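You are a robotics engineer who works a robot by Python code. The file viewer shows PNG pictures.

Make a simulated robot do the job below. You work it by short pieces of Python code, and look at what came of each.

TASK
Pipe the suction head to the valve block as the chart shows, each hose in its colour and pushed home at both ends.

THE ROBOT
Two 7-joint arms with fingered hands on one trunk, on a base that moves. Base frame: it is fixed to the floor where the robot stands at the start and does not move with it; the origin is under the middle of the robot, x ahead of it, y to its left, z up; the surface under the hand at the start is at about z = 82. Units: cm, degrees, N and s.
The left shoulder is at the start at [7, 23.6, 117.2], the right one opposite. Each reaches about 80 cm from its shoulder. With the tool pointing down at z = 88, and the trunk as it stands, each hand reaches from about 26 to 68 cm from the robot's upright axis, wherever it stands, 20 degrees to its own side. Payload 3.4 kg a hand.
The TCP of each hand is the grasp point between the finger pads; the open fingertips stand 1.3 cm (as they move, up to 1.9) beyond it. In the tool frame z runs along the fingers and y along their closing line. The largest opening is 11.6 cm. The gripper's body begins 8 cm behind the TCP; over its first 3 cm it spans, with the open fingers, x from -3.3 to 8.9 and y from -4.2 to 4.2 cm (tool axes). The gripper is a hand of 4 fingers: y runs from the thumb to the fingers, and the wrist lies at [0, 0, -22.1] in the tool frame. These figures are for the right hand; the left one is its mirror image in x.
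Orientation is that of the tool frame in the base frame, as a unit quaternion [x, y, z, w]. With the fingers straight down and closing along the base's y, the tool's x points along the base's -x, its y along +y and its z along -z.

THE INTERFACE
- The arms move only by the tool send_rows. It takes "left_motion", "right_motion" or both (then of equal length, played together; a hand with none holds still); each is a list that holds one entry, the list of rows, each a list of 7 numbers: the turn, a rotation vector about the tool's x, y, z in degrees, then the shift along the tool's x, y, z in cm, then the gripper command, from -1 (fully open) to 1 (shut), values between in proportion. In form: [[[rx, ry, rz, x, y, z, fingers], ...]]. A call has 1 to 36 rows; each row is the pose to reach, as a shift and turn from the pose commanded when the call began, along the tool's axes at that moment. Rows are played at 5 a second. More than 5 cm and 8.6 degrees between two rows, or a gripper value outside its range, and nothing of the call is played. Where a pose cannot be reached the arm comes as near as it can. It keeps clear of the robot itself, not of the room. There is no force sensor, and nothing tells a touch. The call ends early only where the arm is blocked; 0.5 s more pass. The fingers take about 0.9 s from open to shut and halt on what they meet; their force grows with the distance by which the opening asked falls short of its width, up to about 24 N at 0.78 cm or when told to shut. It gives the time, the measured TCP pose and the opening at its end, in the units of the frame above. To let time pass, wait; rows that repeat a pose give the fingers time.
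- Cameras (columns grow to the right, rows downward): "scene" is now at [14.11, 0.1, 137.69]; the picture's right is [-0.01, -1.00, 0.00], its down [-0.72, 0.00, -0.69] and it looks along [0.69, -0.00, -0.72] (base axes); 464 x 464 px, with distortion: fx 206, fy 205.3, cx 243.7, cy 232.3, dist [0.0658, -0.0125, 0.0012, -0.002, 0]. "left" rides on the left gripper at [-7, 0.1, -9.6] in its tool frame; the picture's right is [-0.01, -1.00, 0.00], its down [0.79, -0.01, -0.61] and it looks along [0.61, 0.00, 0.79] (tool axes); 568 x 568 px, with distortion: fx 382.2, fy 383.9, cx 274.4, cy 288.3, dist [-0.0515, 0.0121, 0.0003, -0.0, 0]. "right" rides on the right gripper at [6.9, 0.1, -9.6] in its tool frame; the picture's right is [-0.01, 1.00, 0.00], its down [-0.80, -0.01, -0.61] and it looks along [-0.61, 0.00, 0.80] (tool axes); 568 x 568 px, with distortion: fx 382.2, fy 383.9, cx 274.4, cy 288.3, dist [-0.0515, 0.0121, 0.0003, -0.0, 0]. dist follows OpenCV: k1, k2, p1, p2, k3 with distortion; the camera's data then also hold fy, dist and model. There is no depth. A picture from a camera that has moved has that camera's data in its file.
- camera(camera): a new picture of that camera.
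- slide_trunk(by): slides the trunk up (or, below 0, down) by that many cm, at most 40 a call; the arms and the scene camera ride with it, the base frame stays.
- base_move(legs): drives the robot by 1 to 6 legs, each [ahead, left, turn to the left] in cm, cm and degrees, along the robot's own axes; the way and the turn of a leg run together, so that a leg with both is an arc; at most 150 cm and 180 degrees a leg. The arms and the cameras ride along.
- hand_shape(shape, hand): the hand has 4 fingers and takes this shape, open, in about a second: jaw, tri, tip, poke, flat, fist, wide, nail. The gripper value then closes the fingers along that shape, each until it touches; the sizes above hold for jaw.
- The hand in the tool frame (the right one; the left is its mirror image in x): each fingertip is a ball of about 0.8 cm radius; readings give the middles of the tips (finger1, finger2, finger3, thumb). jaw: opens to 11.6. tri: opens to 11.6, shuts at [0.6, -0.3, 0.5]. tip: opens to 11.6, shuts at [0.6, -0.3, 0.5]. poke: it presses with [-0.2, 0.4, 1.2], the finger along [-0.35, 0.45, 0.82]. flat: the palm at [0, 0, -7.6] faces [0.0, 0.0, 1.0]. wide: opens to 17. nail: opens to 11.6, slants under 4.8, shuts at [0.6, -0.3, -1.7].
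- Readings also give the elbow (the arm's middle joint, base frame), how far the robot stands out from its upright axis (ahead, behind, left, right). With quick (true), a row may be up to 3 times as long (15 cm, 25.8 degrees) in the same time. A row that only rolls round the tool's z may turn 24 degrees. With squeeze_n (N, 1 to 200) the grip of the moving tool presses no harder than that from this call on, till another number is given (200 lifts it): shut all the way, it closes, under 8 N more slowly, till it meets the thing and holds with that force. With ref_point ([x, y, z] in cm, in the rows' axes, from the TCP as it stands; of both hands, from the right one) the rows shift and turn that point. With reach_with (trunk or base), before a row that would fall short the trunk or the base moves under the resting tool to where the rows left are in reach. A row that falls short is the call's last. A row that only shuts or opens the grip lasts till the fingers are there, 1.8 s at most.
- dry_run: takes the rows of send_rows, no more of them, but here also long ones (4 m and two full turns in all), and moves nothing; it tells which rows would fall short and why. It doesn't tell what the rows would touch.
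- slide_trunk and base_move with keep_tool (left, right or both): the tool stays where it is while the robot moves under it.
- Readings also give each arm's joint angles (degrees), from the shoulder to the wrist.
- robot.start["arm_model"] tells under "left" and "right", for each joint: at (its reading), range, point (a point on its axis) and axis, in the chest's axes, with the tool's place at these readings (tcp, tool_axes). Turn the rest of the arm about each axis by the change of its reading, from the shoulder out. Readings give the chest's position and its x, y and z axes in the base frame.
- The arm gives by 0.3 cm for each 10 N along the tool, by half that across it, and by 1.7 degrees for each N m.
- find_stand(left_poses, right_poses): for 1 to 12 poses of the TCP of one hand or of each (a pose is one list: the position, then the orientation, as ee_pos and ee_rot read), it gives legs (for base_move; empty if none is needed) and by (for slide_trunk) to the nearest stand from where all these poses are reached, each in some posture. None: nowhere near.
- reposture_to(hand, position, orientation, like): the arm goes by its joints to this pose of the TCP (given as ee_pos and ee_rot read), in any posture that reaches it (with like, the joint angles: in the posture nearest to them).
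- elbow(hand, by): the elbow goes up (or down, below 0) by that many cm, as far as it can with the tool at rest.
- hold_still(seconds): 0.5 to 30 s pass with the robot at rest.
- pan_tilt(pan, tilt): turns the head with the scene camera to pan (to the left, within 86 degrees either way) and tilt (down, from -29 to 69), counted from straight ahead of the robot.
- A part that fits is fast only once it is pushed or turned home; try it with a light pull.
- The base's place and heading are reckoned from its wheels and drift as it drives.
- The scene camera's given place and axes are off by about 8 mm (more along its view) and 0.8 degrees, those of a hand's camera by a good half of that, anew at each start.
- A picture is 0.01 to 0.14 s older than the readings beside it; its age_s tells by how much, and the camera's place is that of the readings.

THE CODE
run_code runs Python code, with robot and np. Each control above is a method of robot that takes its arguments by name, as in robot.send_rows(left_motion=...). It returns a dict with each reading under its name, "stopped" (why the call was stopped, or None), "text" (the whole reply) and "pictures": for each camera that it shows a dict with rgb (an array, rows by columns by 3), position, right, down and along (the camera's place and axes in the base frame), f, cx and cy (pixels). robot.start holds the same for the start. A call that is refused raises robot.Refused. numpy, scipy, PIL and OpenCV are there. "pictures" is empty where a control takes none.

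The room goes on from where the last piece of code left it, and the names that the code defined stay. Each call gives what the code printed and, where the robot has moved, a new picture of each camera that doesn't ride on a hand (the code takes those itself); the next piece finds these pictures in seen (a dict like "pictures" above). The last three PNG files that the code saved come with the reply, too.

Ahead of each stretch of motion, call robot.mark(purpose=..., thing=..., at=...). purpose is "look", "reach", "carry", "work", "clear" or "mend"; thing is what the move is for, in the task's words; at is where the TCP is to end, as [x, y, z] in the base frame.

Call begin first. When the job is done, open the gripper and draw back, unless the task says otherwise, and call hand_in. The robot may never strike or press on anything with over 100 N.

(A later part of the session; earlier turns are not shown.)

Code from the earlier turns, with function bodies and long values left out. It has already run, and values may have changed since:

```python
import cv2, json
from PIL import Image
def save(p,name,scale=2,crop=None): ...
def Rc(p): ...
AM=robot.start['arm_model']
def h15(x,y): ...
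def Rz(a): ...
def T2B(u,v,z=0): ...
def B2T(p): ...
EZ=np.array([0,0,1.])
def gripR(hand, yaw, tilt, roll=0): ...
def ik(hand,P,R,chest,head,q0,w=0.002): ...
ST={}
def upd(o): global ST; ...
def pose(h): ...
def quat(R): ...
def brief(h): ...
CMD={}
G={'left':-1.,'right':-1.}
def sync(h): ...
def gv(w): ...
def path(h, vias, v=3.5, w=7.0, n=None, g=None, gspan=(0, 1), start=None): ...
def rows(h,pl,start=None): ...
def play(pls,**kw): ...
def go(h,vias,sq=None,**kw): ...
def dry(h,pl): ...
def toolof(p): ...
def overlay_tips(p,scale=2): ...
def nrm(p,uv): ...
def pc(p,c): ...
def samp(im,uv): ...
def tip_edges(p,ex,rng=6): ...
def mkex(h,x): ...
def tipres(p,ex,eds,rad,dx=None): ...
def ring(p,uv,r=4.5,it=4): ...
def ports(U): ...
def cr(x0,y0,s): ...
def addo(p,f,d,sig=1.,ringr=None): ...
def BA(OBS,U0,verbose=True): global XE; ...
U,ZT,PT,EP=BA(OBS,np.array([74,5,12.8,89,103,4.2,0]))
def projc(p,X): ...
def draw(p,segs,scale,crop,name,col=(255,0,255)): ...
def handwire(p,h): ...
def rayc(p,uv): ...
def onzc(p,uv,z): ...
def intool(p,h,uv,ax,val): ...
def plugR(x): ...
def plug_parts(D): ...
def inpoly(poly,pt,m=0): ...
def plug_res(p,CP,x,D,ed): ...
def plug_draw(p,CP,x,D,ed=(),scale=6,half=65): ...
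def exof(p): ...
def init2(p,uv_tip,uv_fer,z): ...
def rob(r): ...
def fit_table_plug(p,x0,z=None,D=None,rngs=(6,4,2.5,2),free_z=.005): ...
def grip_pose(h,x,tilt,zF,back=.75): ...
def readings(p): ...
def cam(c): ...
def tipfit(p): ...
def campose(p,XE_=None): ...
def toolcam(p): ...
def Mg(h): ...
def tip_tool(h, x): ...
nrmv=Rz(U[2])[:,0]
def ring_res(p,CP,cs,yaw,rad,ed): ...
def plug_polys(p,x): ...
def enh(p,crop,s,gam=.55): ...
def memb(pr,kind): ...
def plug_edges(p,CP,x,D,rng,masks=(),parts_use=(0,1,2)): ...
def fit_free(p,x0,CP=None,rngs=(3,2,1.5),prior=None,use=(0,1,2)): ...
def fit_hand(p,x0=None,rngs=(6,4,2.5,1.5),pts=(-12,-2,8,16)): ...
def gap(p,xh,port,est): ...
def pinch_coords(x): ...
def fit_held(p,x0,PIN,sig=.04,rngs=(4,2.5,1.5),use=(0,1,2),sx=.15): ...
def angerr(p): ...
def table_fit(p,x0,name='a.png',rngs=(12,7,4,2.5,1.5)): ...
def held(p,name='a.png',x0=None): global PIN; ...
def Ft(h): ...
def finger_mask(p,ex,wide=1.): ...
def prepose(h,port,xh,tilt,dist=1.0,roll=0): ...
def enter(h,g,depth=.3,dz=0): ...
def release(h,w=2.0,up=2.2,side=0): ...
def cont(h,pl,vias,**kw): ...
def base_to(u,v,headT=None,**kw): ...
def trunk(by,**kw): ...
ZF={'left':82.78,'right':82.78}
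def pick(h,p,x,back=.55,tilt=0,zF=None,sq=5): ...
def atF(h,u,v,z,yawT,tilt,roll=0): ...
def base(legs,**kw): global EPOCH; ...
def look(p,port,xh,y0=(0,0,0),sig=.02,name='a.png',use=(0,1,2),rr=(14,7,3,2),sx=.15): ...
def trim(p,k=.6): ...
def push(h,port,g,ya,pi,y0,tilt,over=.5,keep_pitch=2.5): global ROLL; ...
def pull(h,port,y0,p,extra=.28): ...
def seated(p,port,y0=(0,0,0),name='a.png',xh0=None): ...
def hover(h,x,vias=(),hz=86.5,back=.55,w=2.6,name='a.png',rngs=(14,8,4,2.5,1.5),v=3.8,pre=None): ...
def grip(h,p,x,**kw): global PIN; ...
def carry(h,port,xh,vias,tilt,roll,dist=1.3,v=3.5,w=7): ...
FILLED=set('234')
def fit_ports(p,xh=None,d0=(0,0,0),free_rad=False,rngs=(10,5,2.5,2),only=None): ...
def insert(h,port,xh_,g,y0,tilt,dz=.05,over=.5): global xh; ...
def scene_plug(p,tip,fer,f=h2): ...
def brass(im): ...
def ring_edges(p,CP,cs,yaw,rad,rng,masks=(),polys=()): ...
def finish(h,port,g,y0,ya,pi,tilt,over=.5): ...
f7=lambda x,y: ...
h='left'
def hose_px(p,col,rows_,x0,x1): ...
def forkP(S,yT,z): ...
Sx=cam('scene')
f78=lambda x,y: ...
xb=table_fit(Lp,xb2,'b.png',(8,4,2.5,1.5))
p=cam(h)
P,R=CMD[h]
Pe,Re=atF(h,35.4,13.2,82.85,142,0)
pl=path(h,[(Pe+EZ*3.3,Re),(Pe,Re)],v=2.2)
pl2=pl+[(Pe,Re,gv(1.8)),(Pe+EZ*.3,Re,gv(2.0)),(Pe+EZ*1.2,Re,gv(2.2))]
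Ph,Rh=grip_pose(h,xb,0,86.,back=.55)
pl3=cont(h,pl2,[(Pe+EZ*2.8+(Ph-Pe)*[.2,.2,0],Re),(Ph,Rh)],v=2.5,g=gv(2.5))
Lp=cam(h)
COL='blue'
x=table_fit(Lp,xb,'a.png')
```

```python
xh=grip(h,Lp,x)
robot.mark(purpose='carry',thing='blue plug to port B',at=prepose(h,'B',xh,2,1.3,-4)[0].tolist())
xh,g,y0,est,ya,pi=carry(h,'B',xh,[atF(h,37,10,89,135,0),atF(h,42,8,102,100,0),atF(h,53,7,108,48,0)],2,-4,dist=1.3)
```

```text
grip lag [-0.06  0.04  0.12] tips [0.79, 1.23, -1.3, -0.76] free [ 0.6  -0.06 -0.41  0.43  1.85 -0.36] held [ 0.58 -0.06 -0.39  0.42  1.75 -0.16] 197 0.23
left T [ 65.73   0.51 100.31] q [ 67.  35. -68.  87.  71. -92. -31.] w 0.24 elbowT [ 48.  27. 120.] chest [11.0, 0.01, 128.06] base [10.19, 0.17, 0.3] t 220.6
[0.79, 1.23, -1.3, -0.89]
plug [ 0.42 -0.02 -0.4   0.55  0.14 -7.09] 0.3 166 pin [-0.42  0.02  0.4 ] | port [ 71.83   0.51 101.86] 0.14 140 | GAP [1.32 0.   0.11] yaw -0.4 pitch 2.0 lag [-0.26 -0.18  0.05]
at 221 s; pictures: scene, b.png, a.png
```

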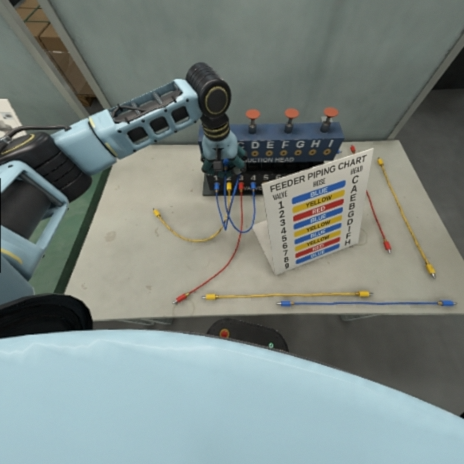

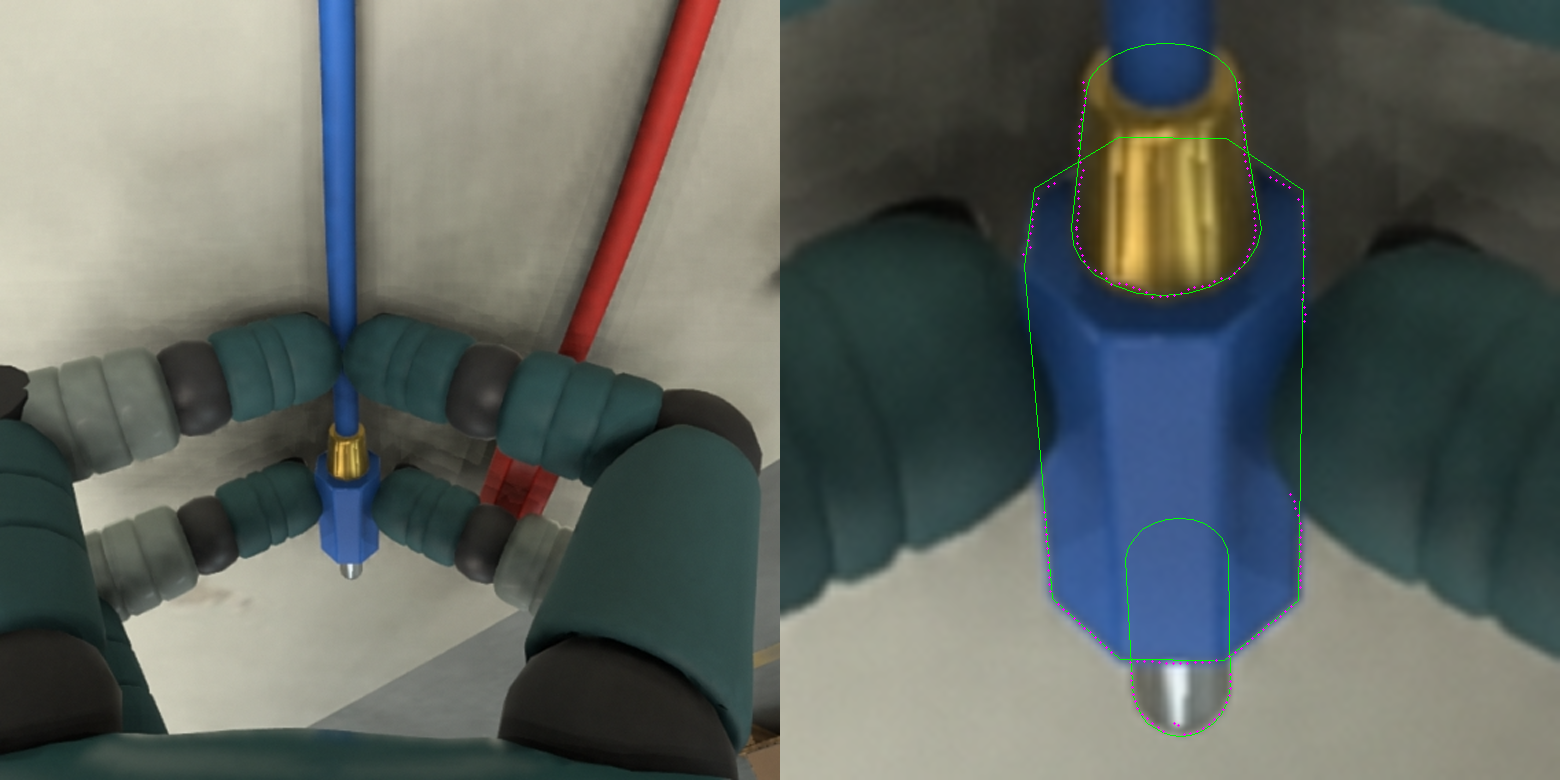

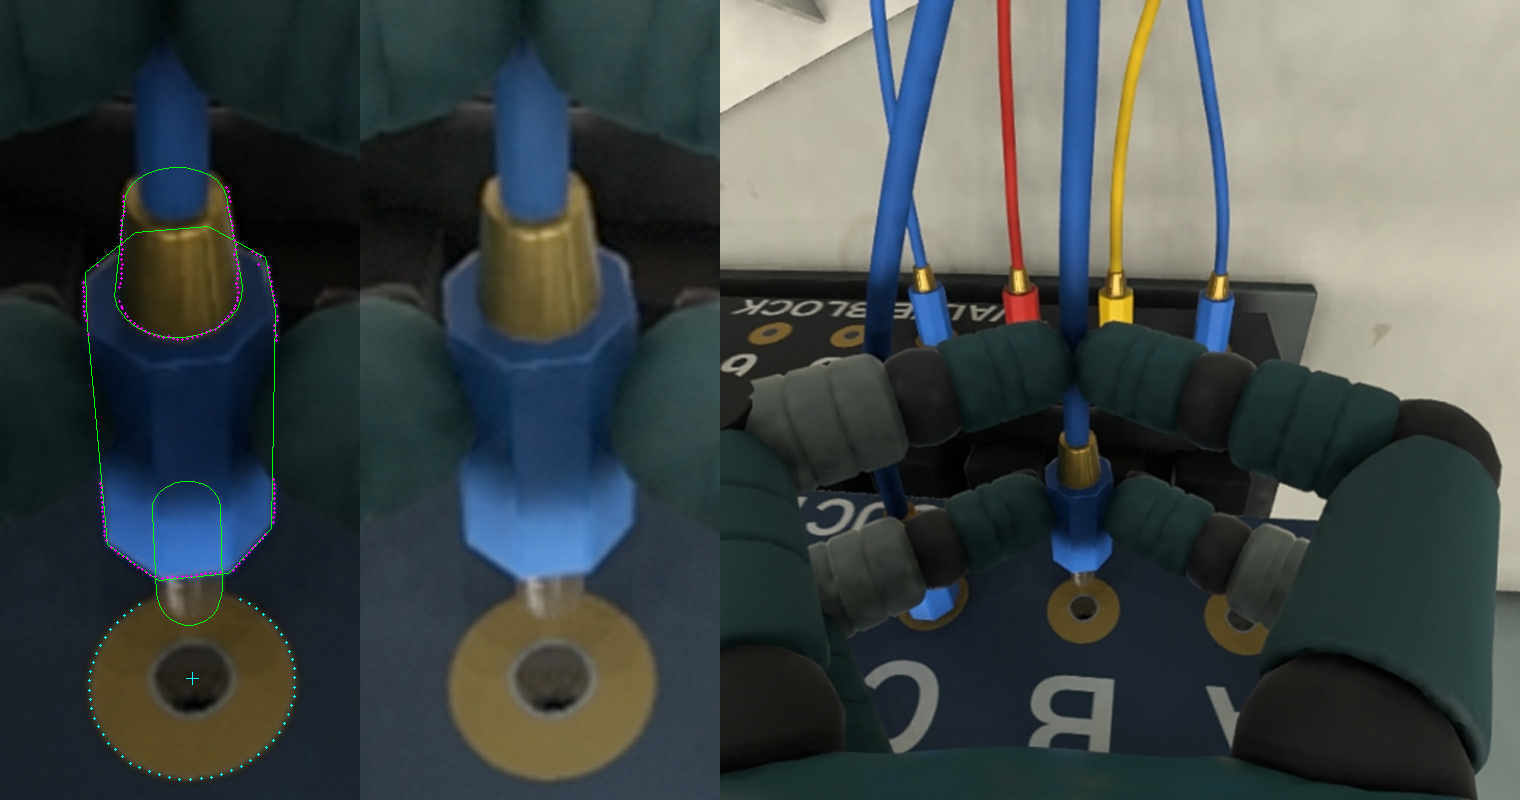

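```python
def insert(h,port,xh_,g,y0,tilt,dz=.05,over=.5,depth=.45):
    global xh
    xh=xh_
    robot.mark(purpose='work',thing='%s plug into port %s'%(COL,port),at=(CMD[h][0]+g+nrmv*1.2).tolist())
    enter(h,g,depth,dz)
    p=cam(h);xh,g,y0,est,ya,pi=look(p,port,xh,y0,use=(0,2),rr=(6,3,2));gT=B2T(g)
    if not(gT[0]<-.04 and abs(gT[1])<.13 and abs(gT[2]+.07)<.17): print('NOT IN');return False,g,y0,ya,pi
    return finish(h,port,g,y0,ya,pi,tilt,over),g,y0,ya,pi
ok,g,y0,ya,pi=insert(h,'B',xh,g,y0,2,dz=-.02,over=.55)
```

```text
plug [  0.41  -0.02  -0.4    0.32   1.42 -10.61] 0.22 169 pin [-0.4   0.02  0.41] | port [ 72.     0.54 101.8 ] 0.13 134 | GAP [-0.35 -0.02 -0.12] yaw -0.5 pitch 3.4 lag [-0.08 -0.06  0.05]
DEPTH 1.16 side 0.02 23 plug [  0.25  -0.01  -0.47   2.17  -0.91 -16.23] 157 yaw 1.1 pitch 1.5 lag [-0.63 -0.06  0.16]
DEPTH 1.14 side 0.01 26 plug [  0.35   0.    -0.49   1.57   0.01 -16.71] 162 yaw 0.8 pitch 2.1 lag [ 0.13 -0.11  0.24]
DONE B
at 225 s; pictures: scene, a.png, b.png, c.png
```

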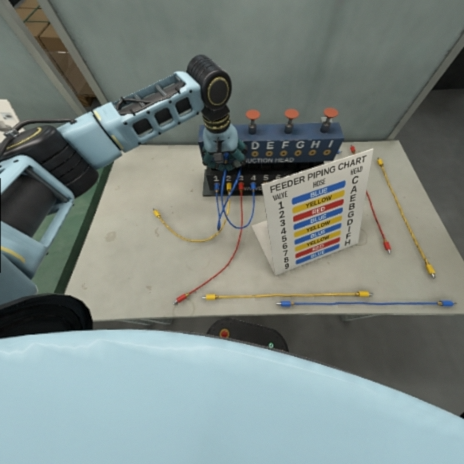

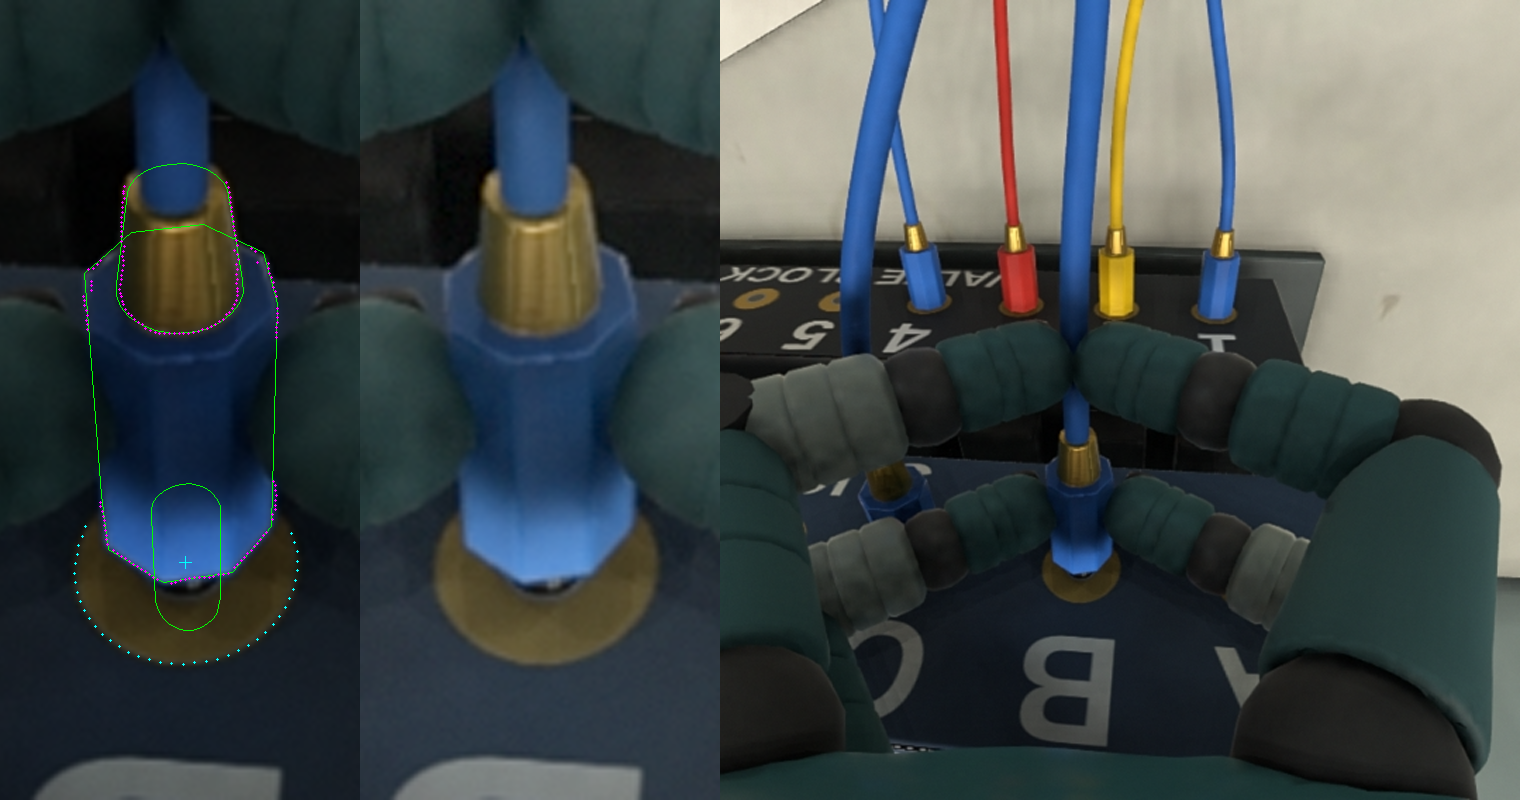

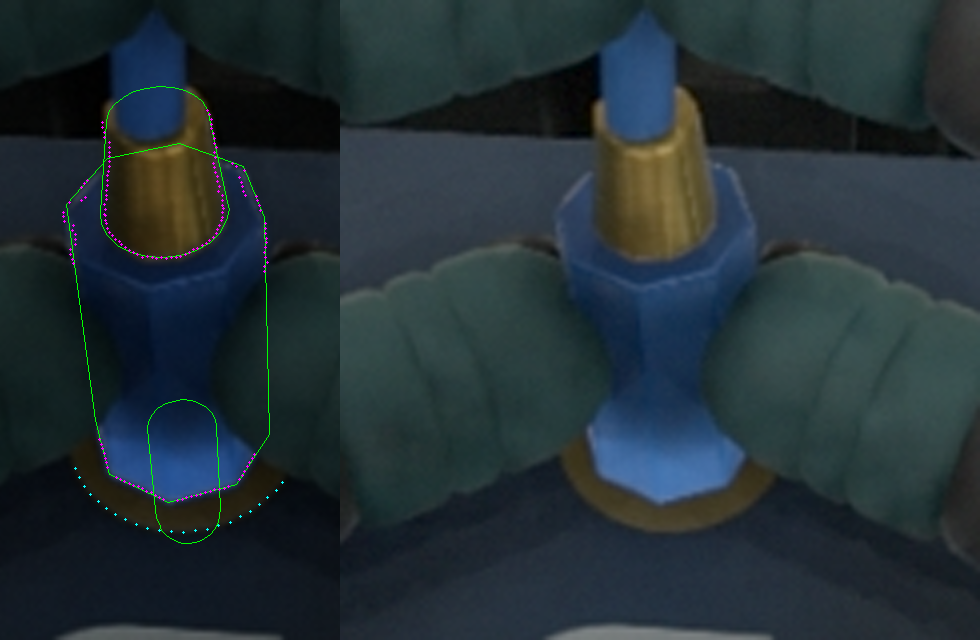

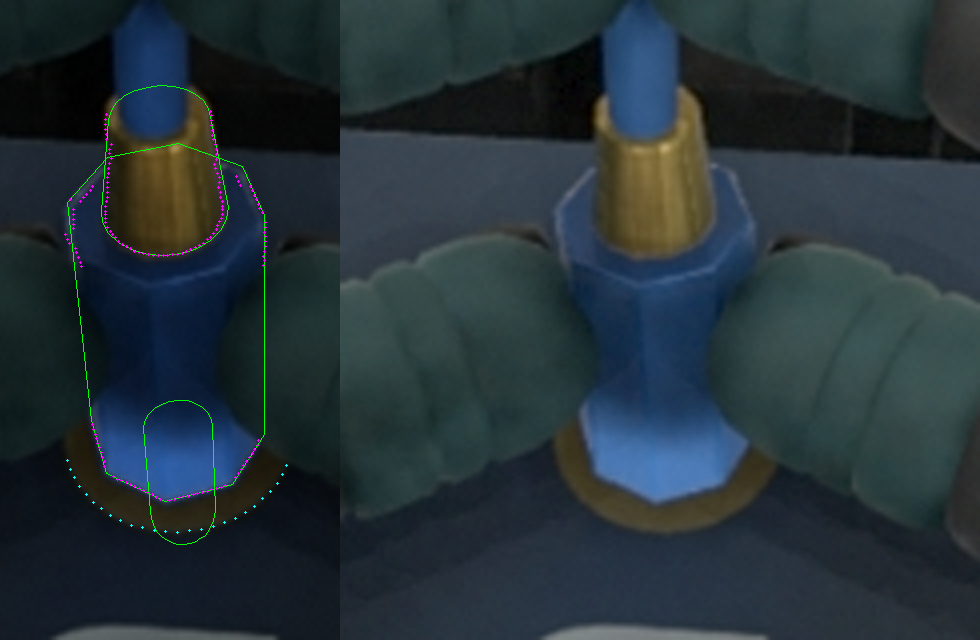

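```python
x=scene_plug(Sx,(94,270),(143,334),f7);x[:3]+=T2B(-.6,0,0)
COL='yellow'
robot.mark(purpose='clear',thing='blue plug in port B',at=(CMD[h][0]+EZ*2.2).tolist())
play({h:release(h,side=.3)})
robot.mark(purpose='reach',thing='free plug of the yellow hose from valve 2',at=grip_pose(h,x,0,ZF[h],.55)[0].tolist())
Lp,x=hover(h,x,vias=[atF(h,68,6,106,5,0),atF(h,66,19,101,22,0)],rngs=(22,14,8,4,2.5,1.5));Sx=cam('scene')
Image.fromarray(enh(Sx,(160,130,300,270),7,.9)).save('b.png')
```

```text
scene plug [64.6  26.54 82.56] yawT 38 len 5.0
left T [62.17 25.03 84.66] q [ 45.  65. -70.  89.  72. -68. -16.] w 2.52 elbowT [ 38.  40. 119.] chest [10.99, 0.31, 128.17] base [10.19, 0.17, 0.3] t 229.5
trim [ 0.06  0.01 -0.06]
plug T [64.03 26.54 82.56] yawT 36.8 pitch 0.1 roll 0.7 res 0.16 212
at 229 s; pictures: scene, a.png, b.png
```

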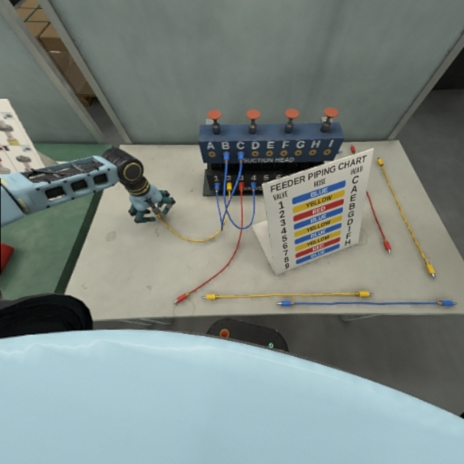

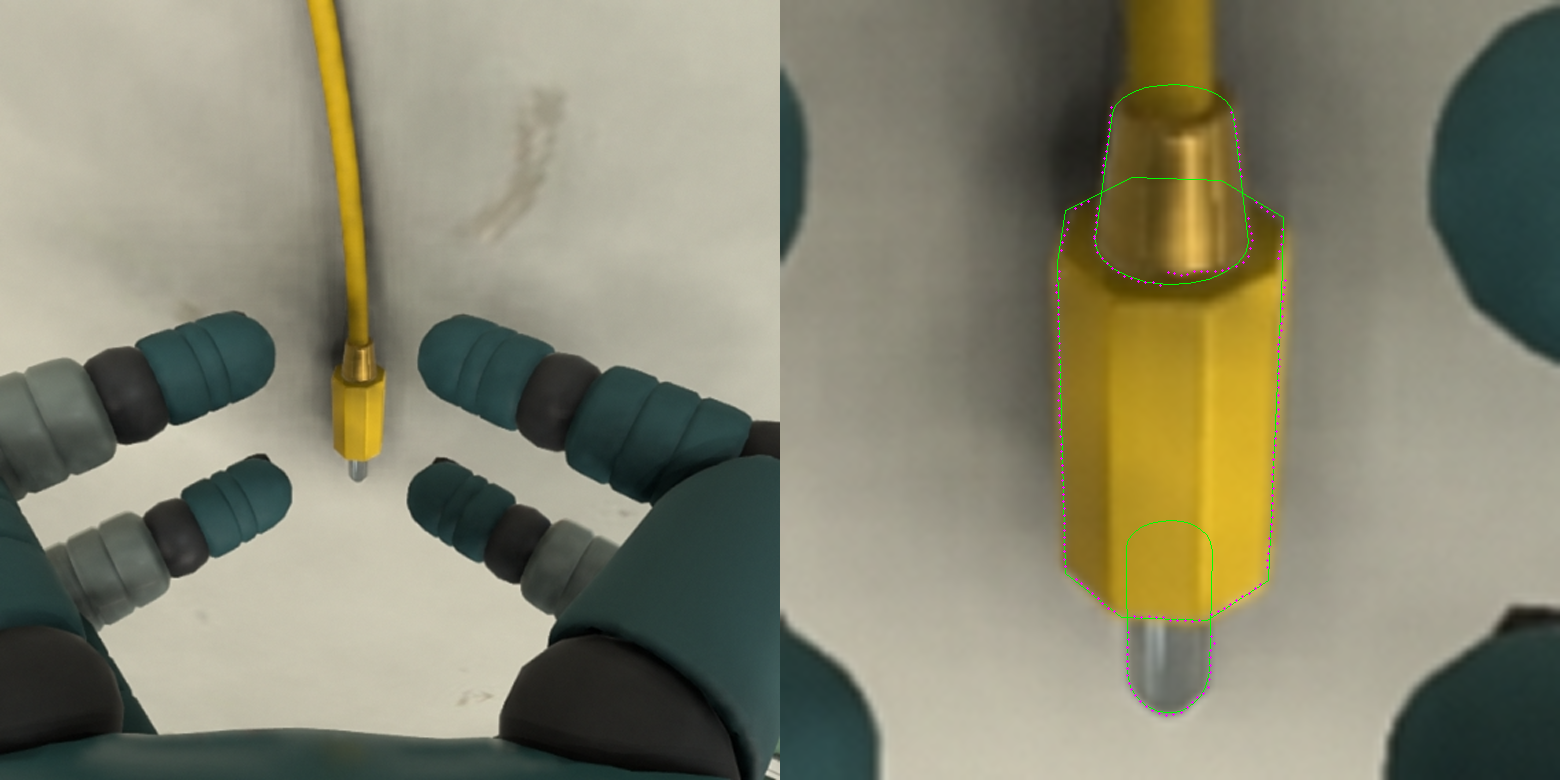

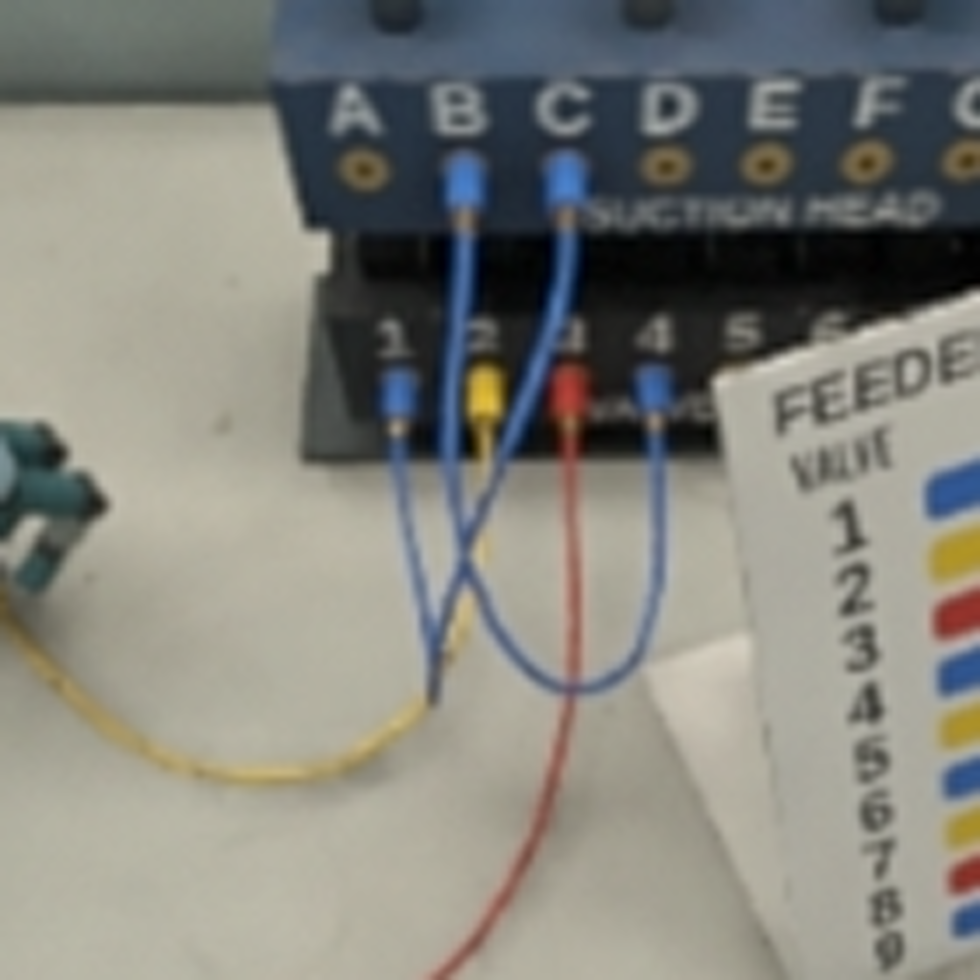

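```python
xh=grip(h,Lp,x)
robot.mark(purpose='carry',thing='yellow plug to port A',at=prepose(h,'A',xh,2,1.3,-4)[0].tolist())
xh,g,y0,est,ya,pi=carry(h,'A',xh,[atF(h,60,23,92,32,0),atF(h,60,13,103,15,0)],2,-4,dist=1.3)
```

```text
grip lag [ 0.21 -0.06  0.06] tips [0.95, 1.38, -1.34, -0.81] free [ 0.46 -0.01 -0.25  1.31  0.52 13.94] held [ 0.61 -0.02 -0.39  1.43  1.82 13.96] 176 0.33
left T [ 65.9    5.03 100.18] q [ 65.  42. -66.  91.  72. -92. -35.] w 0.33 elbowT [ 46.  30. 120.] chest [11.03, 0.26, 128.17] base [10.19, 0.17, 0.3] t 235.3
[0.97, 1.25, -1.28, -0.82]
plug [ 0.55 -0.02 -0.38  1.29  1.34 11.07] 0.25 129 pin [-0.54  0.03  0.39] | port [ 72.09   4.74 101.74] 0.1 100 | GAP [ 1.32 -0.18 -0.05] yaw -0.7 pitch 3.3 lag [-0.14  0.09  0.01]
at 235 s; pictures: scene, b.png, a.png
```

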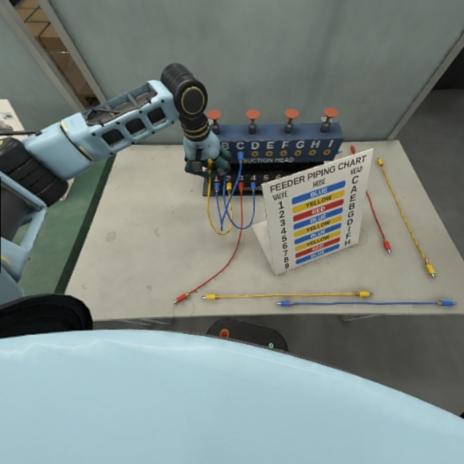

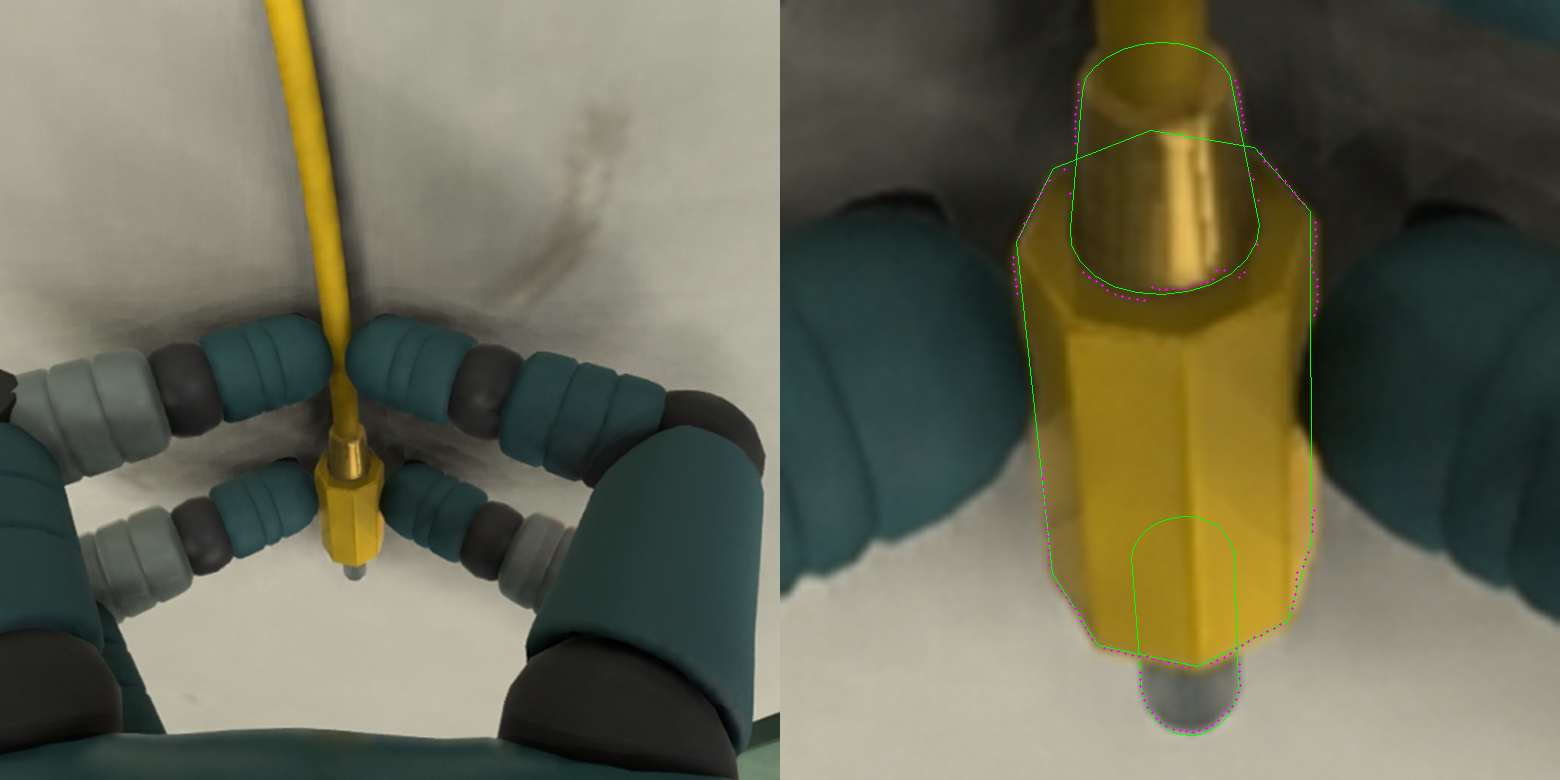

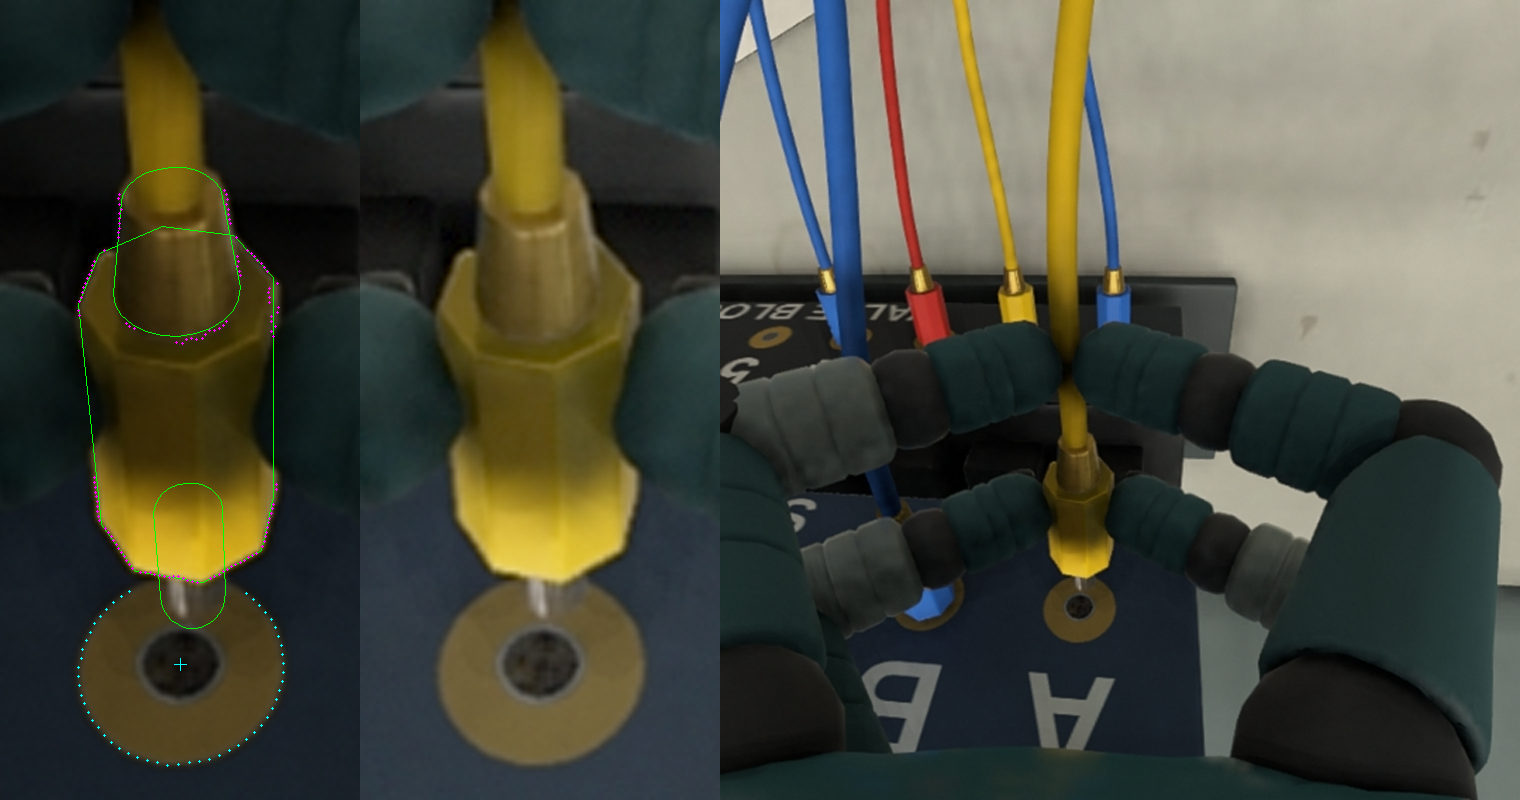

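```python
ok,g,y0,ya,pi=insert(h,'A',xh,g,y0,2,dz=.02,over=.6)
```

```text
plug [ 0.52  0.01 -0.35  2.42  3.59 11.67] 0.36 140 pin [-0.49  0.01  0.39] | port [ 72.11   4.74 101.76] 0.14 104 | GAP [-0.37 -0.01 -0.16] yaw 0.7 pitch 5.5 lag [-0.06 -0.14  0.06]
DEPTH 1.24 side 0.01 28 plug [ 0.32  0.06 -0.33  1.99 -0.17 11.75] 132 yaw 0.1 pitch 1.9 lag [-0.63 -0.12  0.11]
Traceback (most recent call last):
  File "code96", line 8, in insert
    return finish(h,port,g,y0,ya,pi,tilt,over),g,y0,ya,pi
           ~~~~~~^^^^^^^^^^^^^^^^^^^^^^^^^^^^^
  File "code79", line 4, in finish
    dep=pull(h,port,y0,p)
  File "code65", line 14, in pull
    p=cam(h);dep,xs,y=seated(p,port,y0,'c.png');return dep
                      ~~~~~~^^^^^^^^^^^^^^^^^^^
  File "code66", line 19, in seated
    gp=min(res)[1];y=np.array([gp,0,0.])
       ~~~^^^^^
ValueError: min() iterable argument is empty
at 240 s; pictures: scene, a.png, b.png
```

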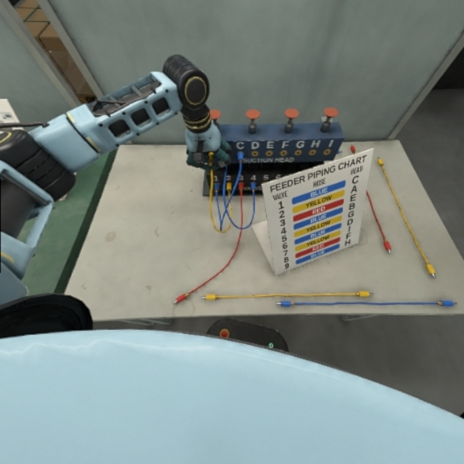

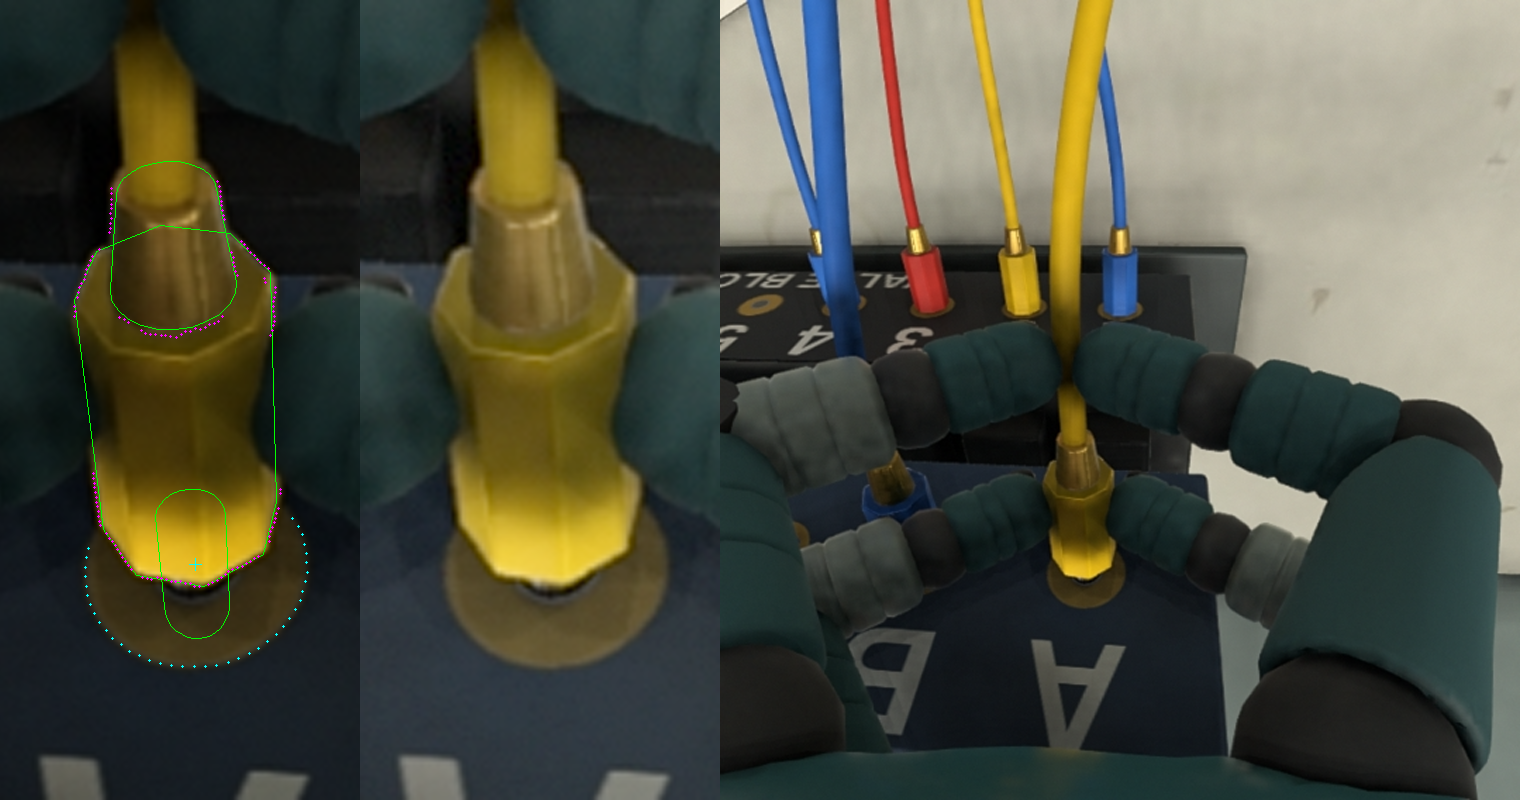

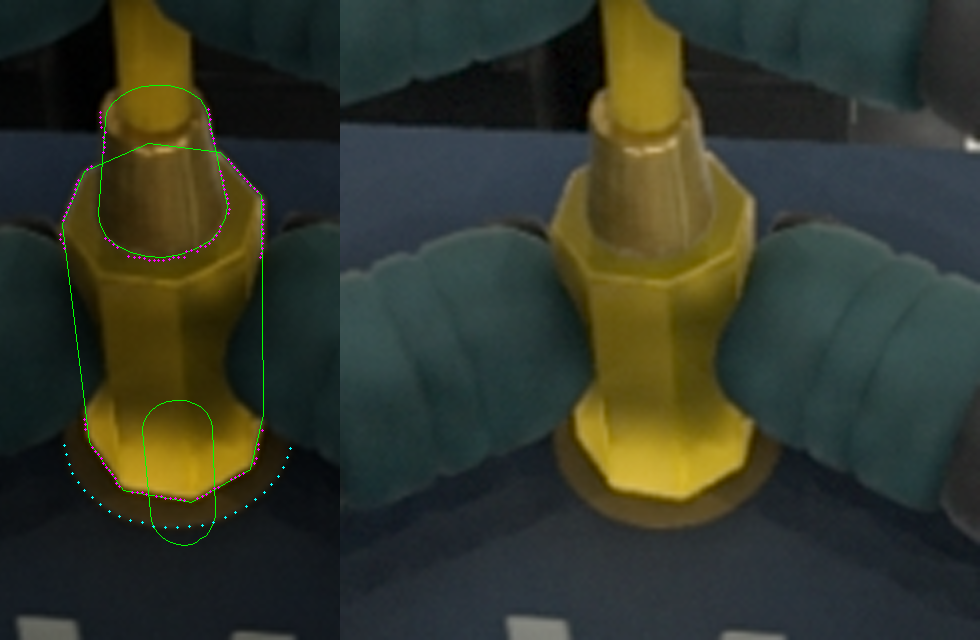

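```python
p=cam(h);print(B2T(readings(p)[0]-CMD[h][0]),ST[h+'_fingertips'])
Image.fromarray(np.hstack([enh(p,(180,290,340,450),4,.7),cv2.resize(p['rgb'],(640,640))])).save('a.png')
try: print(seated(p,'A',y0,'c.png',xh0=np.array([.4,.05,-.38,2,0,11.7])))
except Exception as e: print(e)
```

```text
[ 0.23 -0.08  0.12] [[-1.84, 0.84, -1.79], [1.88, 0.99, -2.1], [1.93, -1.23, -1.8], [-1.81, -0.72, -1.79]]
DEPTH 1.21 side -0.01 25 plug [ 0.33  0.06 -0.35  1.27 -0.01 12.11] 122 yaw -0.7 pitch 2.0 lag [ 0.23 -0.08  0.12]
(np.float64(1.2125117852294358), array([ 0.33,  0.06, -0.35,  1.27, -0.01, 12.11]), array([-0.1 , -0.19, -0.03]))
at 240 s; pictures: a.png, c.png
```

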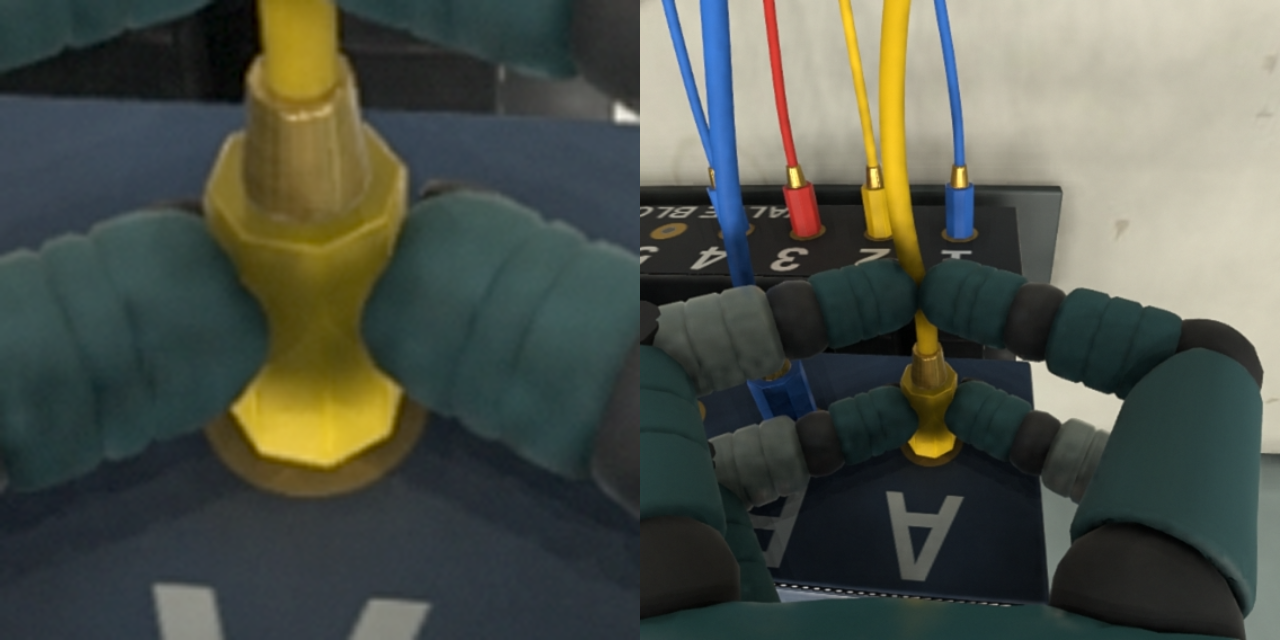

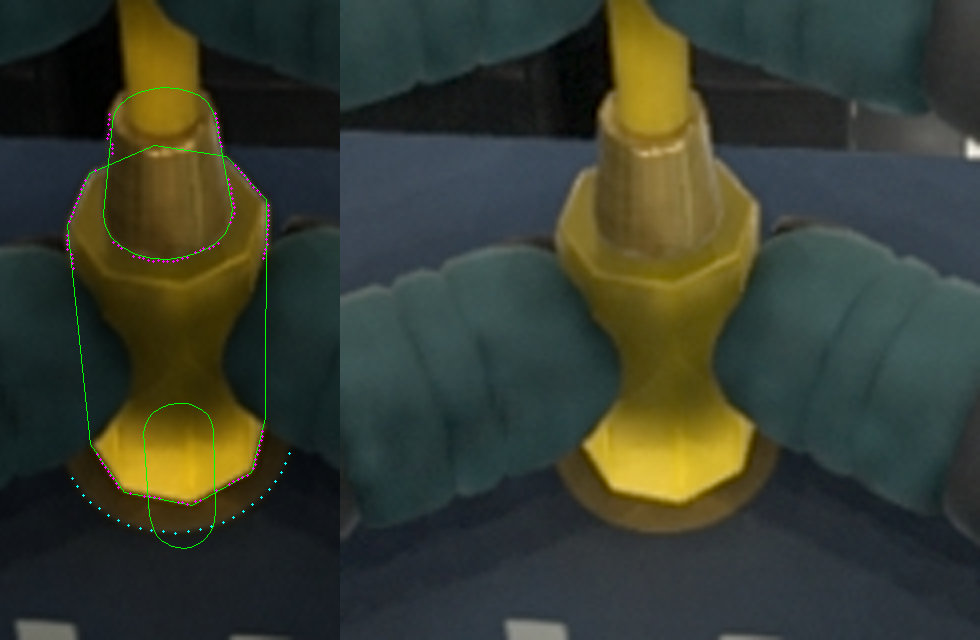

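```python
FILLED.add('A')
TLc=np.array([55.4,-8.3,108.4]);TRc=np.array([65.8,-36.1,108.5]);BLc=np.array([41.5,-14.,82.2]);BRc=np.array([52.1,-41.7,82.2])
TM=(TLc+TRc)/2;BM=(BLc+BRc)/2;print(TM,BM,np.linalg.norm(TM-BM))
LEAN=np.degrees(np.arctan2(np.linalg.norm((TM-BM)[:2]),(TM-BM)[2]));CY0=np.degrees(np.arctan2(*(TLc-TRc)[[1,0]]))-90;LB=np.linalg.norm(TM-BM);print(LEAN,CY0)
def chartTCP(u,v,z,yawT,lean,dep=3.):
    # (u,v,z): middle of the chart's bottom front edge
    b=Rz(yawT+U[2])[:,0];e=Rz(yawT+U[2])[:,1];up=b*np.sin(np.radians(lean))+EZ*np.cos(np.radians(lean))
    R=np.array([e,np.cross(-up,e),-up]).T
    return T2B(u,v,z)+up*(LB-dep),R
def test(poses,bu,bv,cz,q0=None,head=.3):
    ch=T2B(bu,bv,cz)+Rz(head)[:,0]*.75;q=np.array(q0 if q0 is not None else ST['left_joint angles'],float)
    for P,R in poses:
        q,e,pts=ik('left',P,R,ch,head,q);print('  ',B2T(P).round(),q.round(),round(e,2),'elbow',B2T(pts[3]).round())
ps=[chartTCP(*BM,CY0,LEAN),chartTCP(44,-27,90,12,10),chartTCP(43,-15,97,5,10),chartTCP(43,8,97,5,10),chartTCP(46,28,92,5,10),chartTCP(50,30,82.2,5,LEAN)]
for b in[(17,-8,143),(15,-8,138),(13,-8,135)]:
    print(b);test(ps,*b,q0=[60,50,-70,60,70,-90,60])
print(AM['left']['point'] if 'point' in AM['left'] else AM['left'].keys())
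```

```text
[ 60.6  -22.2  108.45] [ 46.8  -27.85  82.2 ] 30.189816163733095
29.59958532977054 20.510859282963153
(17, -8, 143)
   [ 59. -23. 106.] [ 58.  -0. -68.  50.  81. -91.  78.] 0.0 elbow [ 52.   5. 130.]
   [ 49. -26. 117.] [  64.   -1.  -73.   90.   73. -102.  110.] 0.0 elbow [ 53.   5. 132.]
   [ 48. -15. 124.] [  65.   17.  -63.  116.   85. -113.  112.] 0.0 elbow [ 55.  13. 133.]
   [ 48.   8. 124.] [ 70.  79. -64. 144. 104. -99.  83.] 0.63 elbow [ 43.  37. 142.]
   [ 51.  28. 119.] [ 68. 115. -79. 130.  97. -86.  33.] 0.0 elbow [ 27.  40. 147.]
   [ 63.  31. 106.] [ 62.  67. -85.  65.  97. -95.  14.] 0.0 elbow [ 46.  34. 137.]
(15, -8, 138)
   [ 59. -23. 106.] [ 64.  -1. -66.  50.  84. -96.  79.] 0.0 elbow [ 51.   5. 127.]
   [ 49. -26. 117.] [  70.   -2.  -70.   87.   78. -106.  109.] 0.0 elbow [ 52.   4. 130.]
   [ 48. -15. 124.] [  73.   16.  -60.  111.   93. -115.  111.] 0.0 elbow [ 54.  13. 132.]
   [ 48.   8. 124.] [  65.   74.  -46.  139.  111. -109.   86.] 0.0 elbow [ 42.  36. 136.]
   [ 51.  28. 119.] [ 66. 113. -66. 126. 104. -94.  33.] 0.0 elbow [ 26.  40. 143.]
   [ 63.  31. 106.] [  64.   67.  -77.   63.   93. -105.   14.] 0.0 elbow [ 45.  34. 133.]
(13, -8, 135)
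   [ 59. -23. 106.] [ 68.  -3. -64.  43.  85. -99.  77.] 0.0 elbow [ 50.   4. 126.]
   [ 49. -26. 117.] [  74.   -3.  -67.   83.   81. -108.  107.] 0.0 elbow [ 50.   4. 129.]
   [ 48. -15. 124.] [  79.   17.  -61.  106.   98. -115.  108.] 0.0 elbow [ 53.  13. 132.]
   [ 48.   8. 124.] [  70.   69.  -46.  133.  114. -114.   86.] 0.0 elbow [ 42.  35. 133.]
   [ 51.  28. 119.] [  69.  108.  -63.  121.  105. -102.   34.] 0.0 elbow [ 27.  41. 138.]
   [ 63.  31. 106.] [  68.   63.  -75.   58.   91. -110.   12.] 0.0 elbow [ 44.  33. 130.]
[[6.71, 16.79, 0.04], [6.71, 23.48, 0.05], [6.92, 29.32, 5.81], [9.93, 41.97, 20.15], [18.88, 39.16, 23.98], [36.68, 29.35, 27.56], [36.7, 29.36, 22.06]]
at 240 s; pictures: none, as the robot has not moved
```

```python
def emu(h,pl,bu,bv,cz):
    b=np.array(ST['robot x, y, heading']);d=T2B(bu,bv,cz)-np.array([b[0],b[1],ST['chest position'][2]])
    return [(P-d,R,g_) for P,R,g_ in pl]
def dry_at(h,vias,bu,bv,cz,**kw):
    v2=[(a[0],a[1]) for a in emu(h,[(P,R,0) for P,R in vias],bu,bv,cz)]
    return dry(h,path(h,v2,**kw))
CH_OUT=[chartTCP(*BM,CY0,LEAN),chartTCP(45,-28,85,18,12),chartTCP(43.5,-24,94,10,8),chartTCP(43,-10,97,5,8),chartTCP(43,10,97,5,8),chartTCP(45,28,93,5,8),chartTCP(48,31,85,5,12),chartTCP(48,31,82.2,5,LEAN)]
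for b in[(14,-8,141),(13,-8,139),(12,-9,137)]:
    print(b,dry_at(h,[(CH_OUT[0][0]-CH_OUT[0][1][:,2]*8,CH_OUT[0][1])]+CH_OUT,*b)[:400])
```

```text
(14, -8, 141) every row is in reach
left fingertips at the last pose, as now bent (base frame): [[49.9, 48.8, 94.0], [48.9, 52.5, 94.2], [47.0, 51.9, 95.0], [48.5, 48.4, 94.8]]
(13, -8, 139) every row is in reach
left fingertips at the last pose, as now bent (base frame): [[50.8, 49.0, 96.0], [49.9, 52.7, 96.2], [47.9, 52.1, 97.0], [49.5, 48.6, 96.8]]
(12, -9, 137) every row is in reach
left fingertips at the last pose, as now bent (base frame): [[51.6, 50.2, 98.0], [50.7, 53.9, 98.2], [48.7, 53.3, 99.0], [50.3, 49.8, 98.8]]
at 240 s; pictures: scene
```

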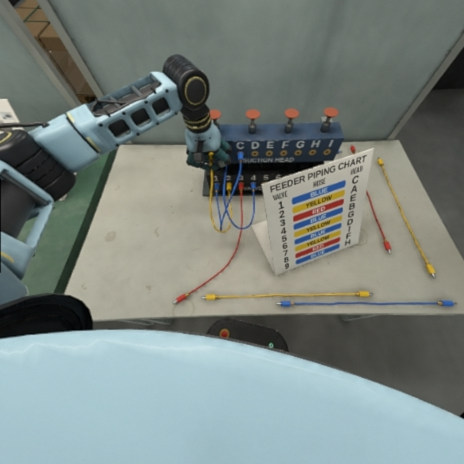

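```python
robot.mark(purpose='clear',thing='yellow plug in port A',at=atF(h,63,5,107,12,0)[0].tolist())
pl=release(h,side=.3);pl=cont(h,pl,[atF(h,63,5,108,15,0)],v=3,g=gv(2.6));play({h:pl})
Pc,Rc=CH_OUT[0]
robot.mark(purpose='reach',thing='chart, to set it aside while the ports behind it are piped',at=Pc.tolist())
trunk(11);base_to(14,-8)
upd(robot.hand_shape(shape='jaw',hand='left'));G[h]=-1.
Sx=cam('scene');save(Sx,'a.png',2);brief(h)
def T3(q): return T2B(*q)
for n,q in dict(TL=TLc,TR=TRc,BL=BLc,BR=BRc).items(): print(n,(projc(Sx,T3(q))[0]+.5)*2-.5)
```

```text
base T [14.12 -8.25] headT -13.0 None
left T [ 65.39  -1.4  117.43] q [  70.   43.  -65.  101.   78. -103.   -9.] w 11.42 elbowT [ 51.  25. 133.] chest [16.29, -4.59, 139.14] base [15.64, -4.85, 0.1] t 247.7
Traceback (most recent call last):
  File "code103", line 9, in <module>
    for n,q in dict(TL=TLc,TR=TRc,BL=BLc,BR=BRc).items(): print(n,(projc(Sx,T3(q))[0]+.5)*2-.5)
                                                                   ~~~~~^^^^^^^^^^
  File "code14", line 4, in projc
    P,R=campose(p);return pc(p,(np.atleast_2d(X)-P)@R)
        ~~~~~~~^^^
  File "code20", line 4, in campose
    R=Rc(p);U_,_,V_=np.linalg.svd(R);R=U_@V_;x=XE_[c];return p['position']+R@x[:3],R@Rot.from_rotvec(x[3:],degrees=True).as_matrix()
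TypeError: 'numpy.ndarray' object is not callable
at 248 s; pictures: scene, a.png
```

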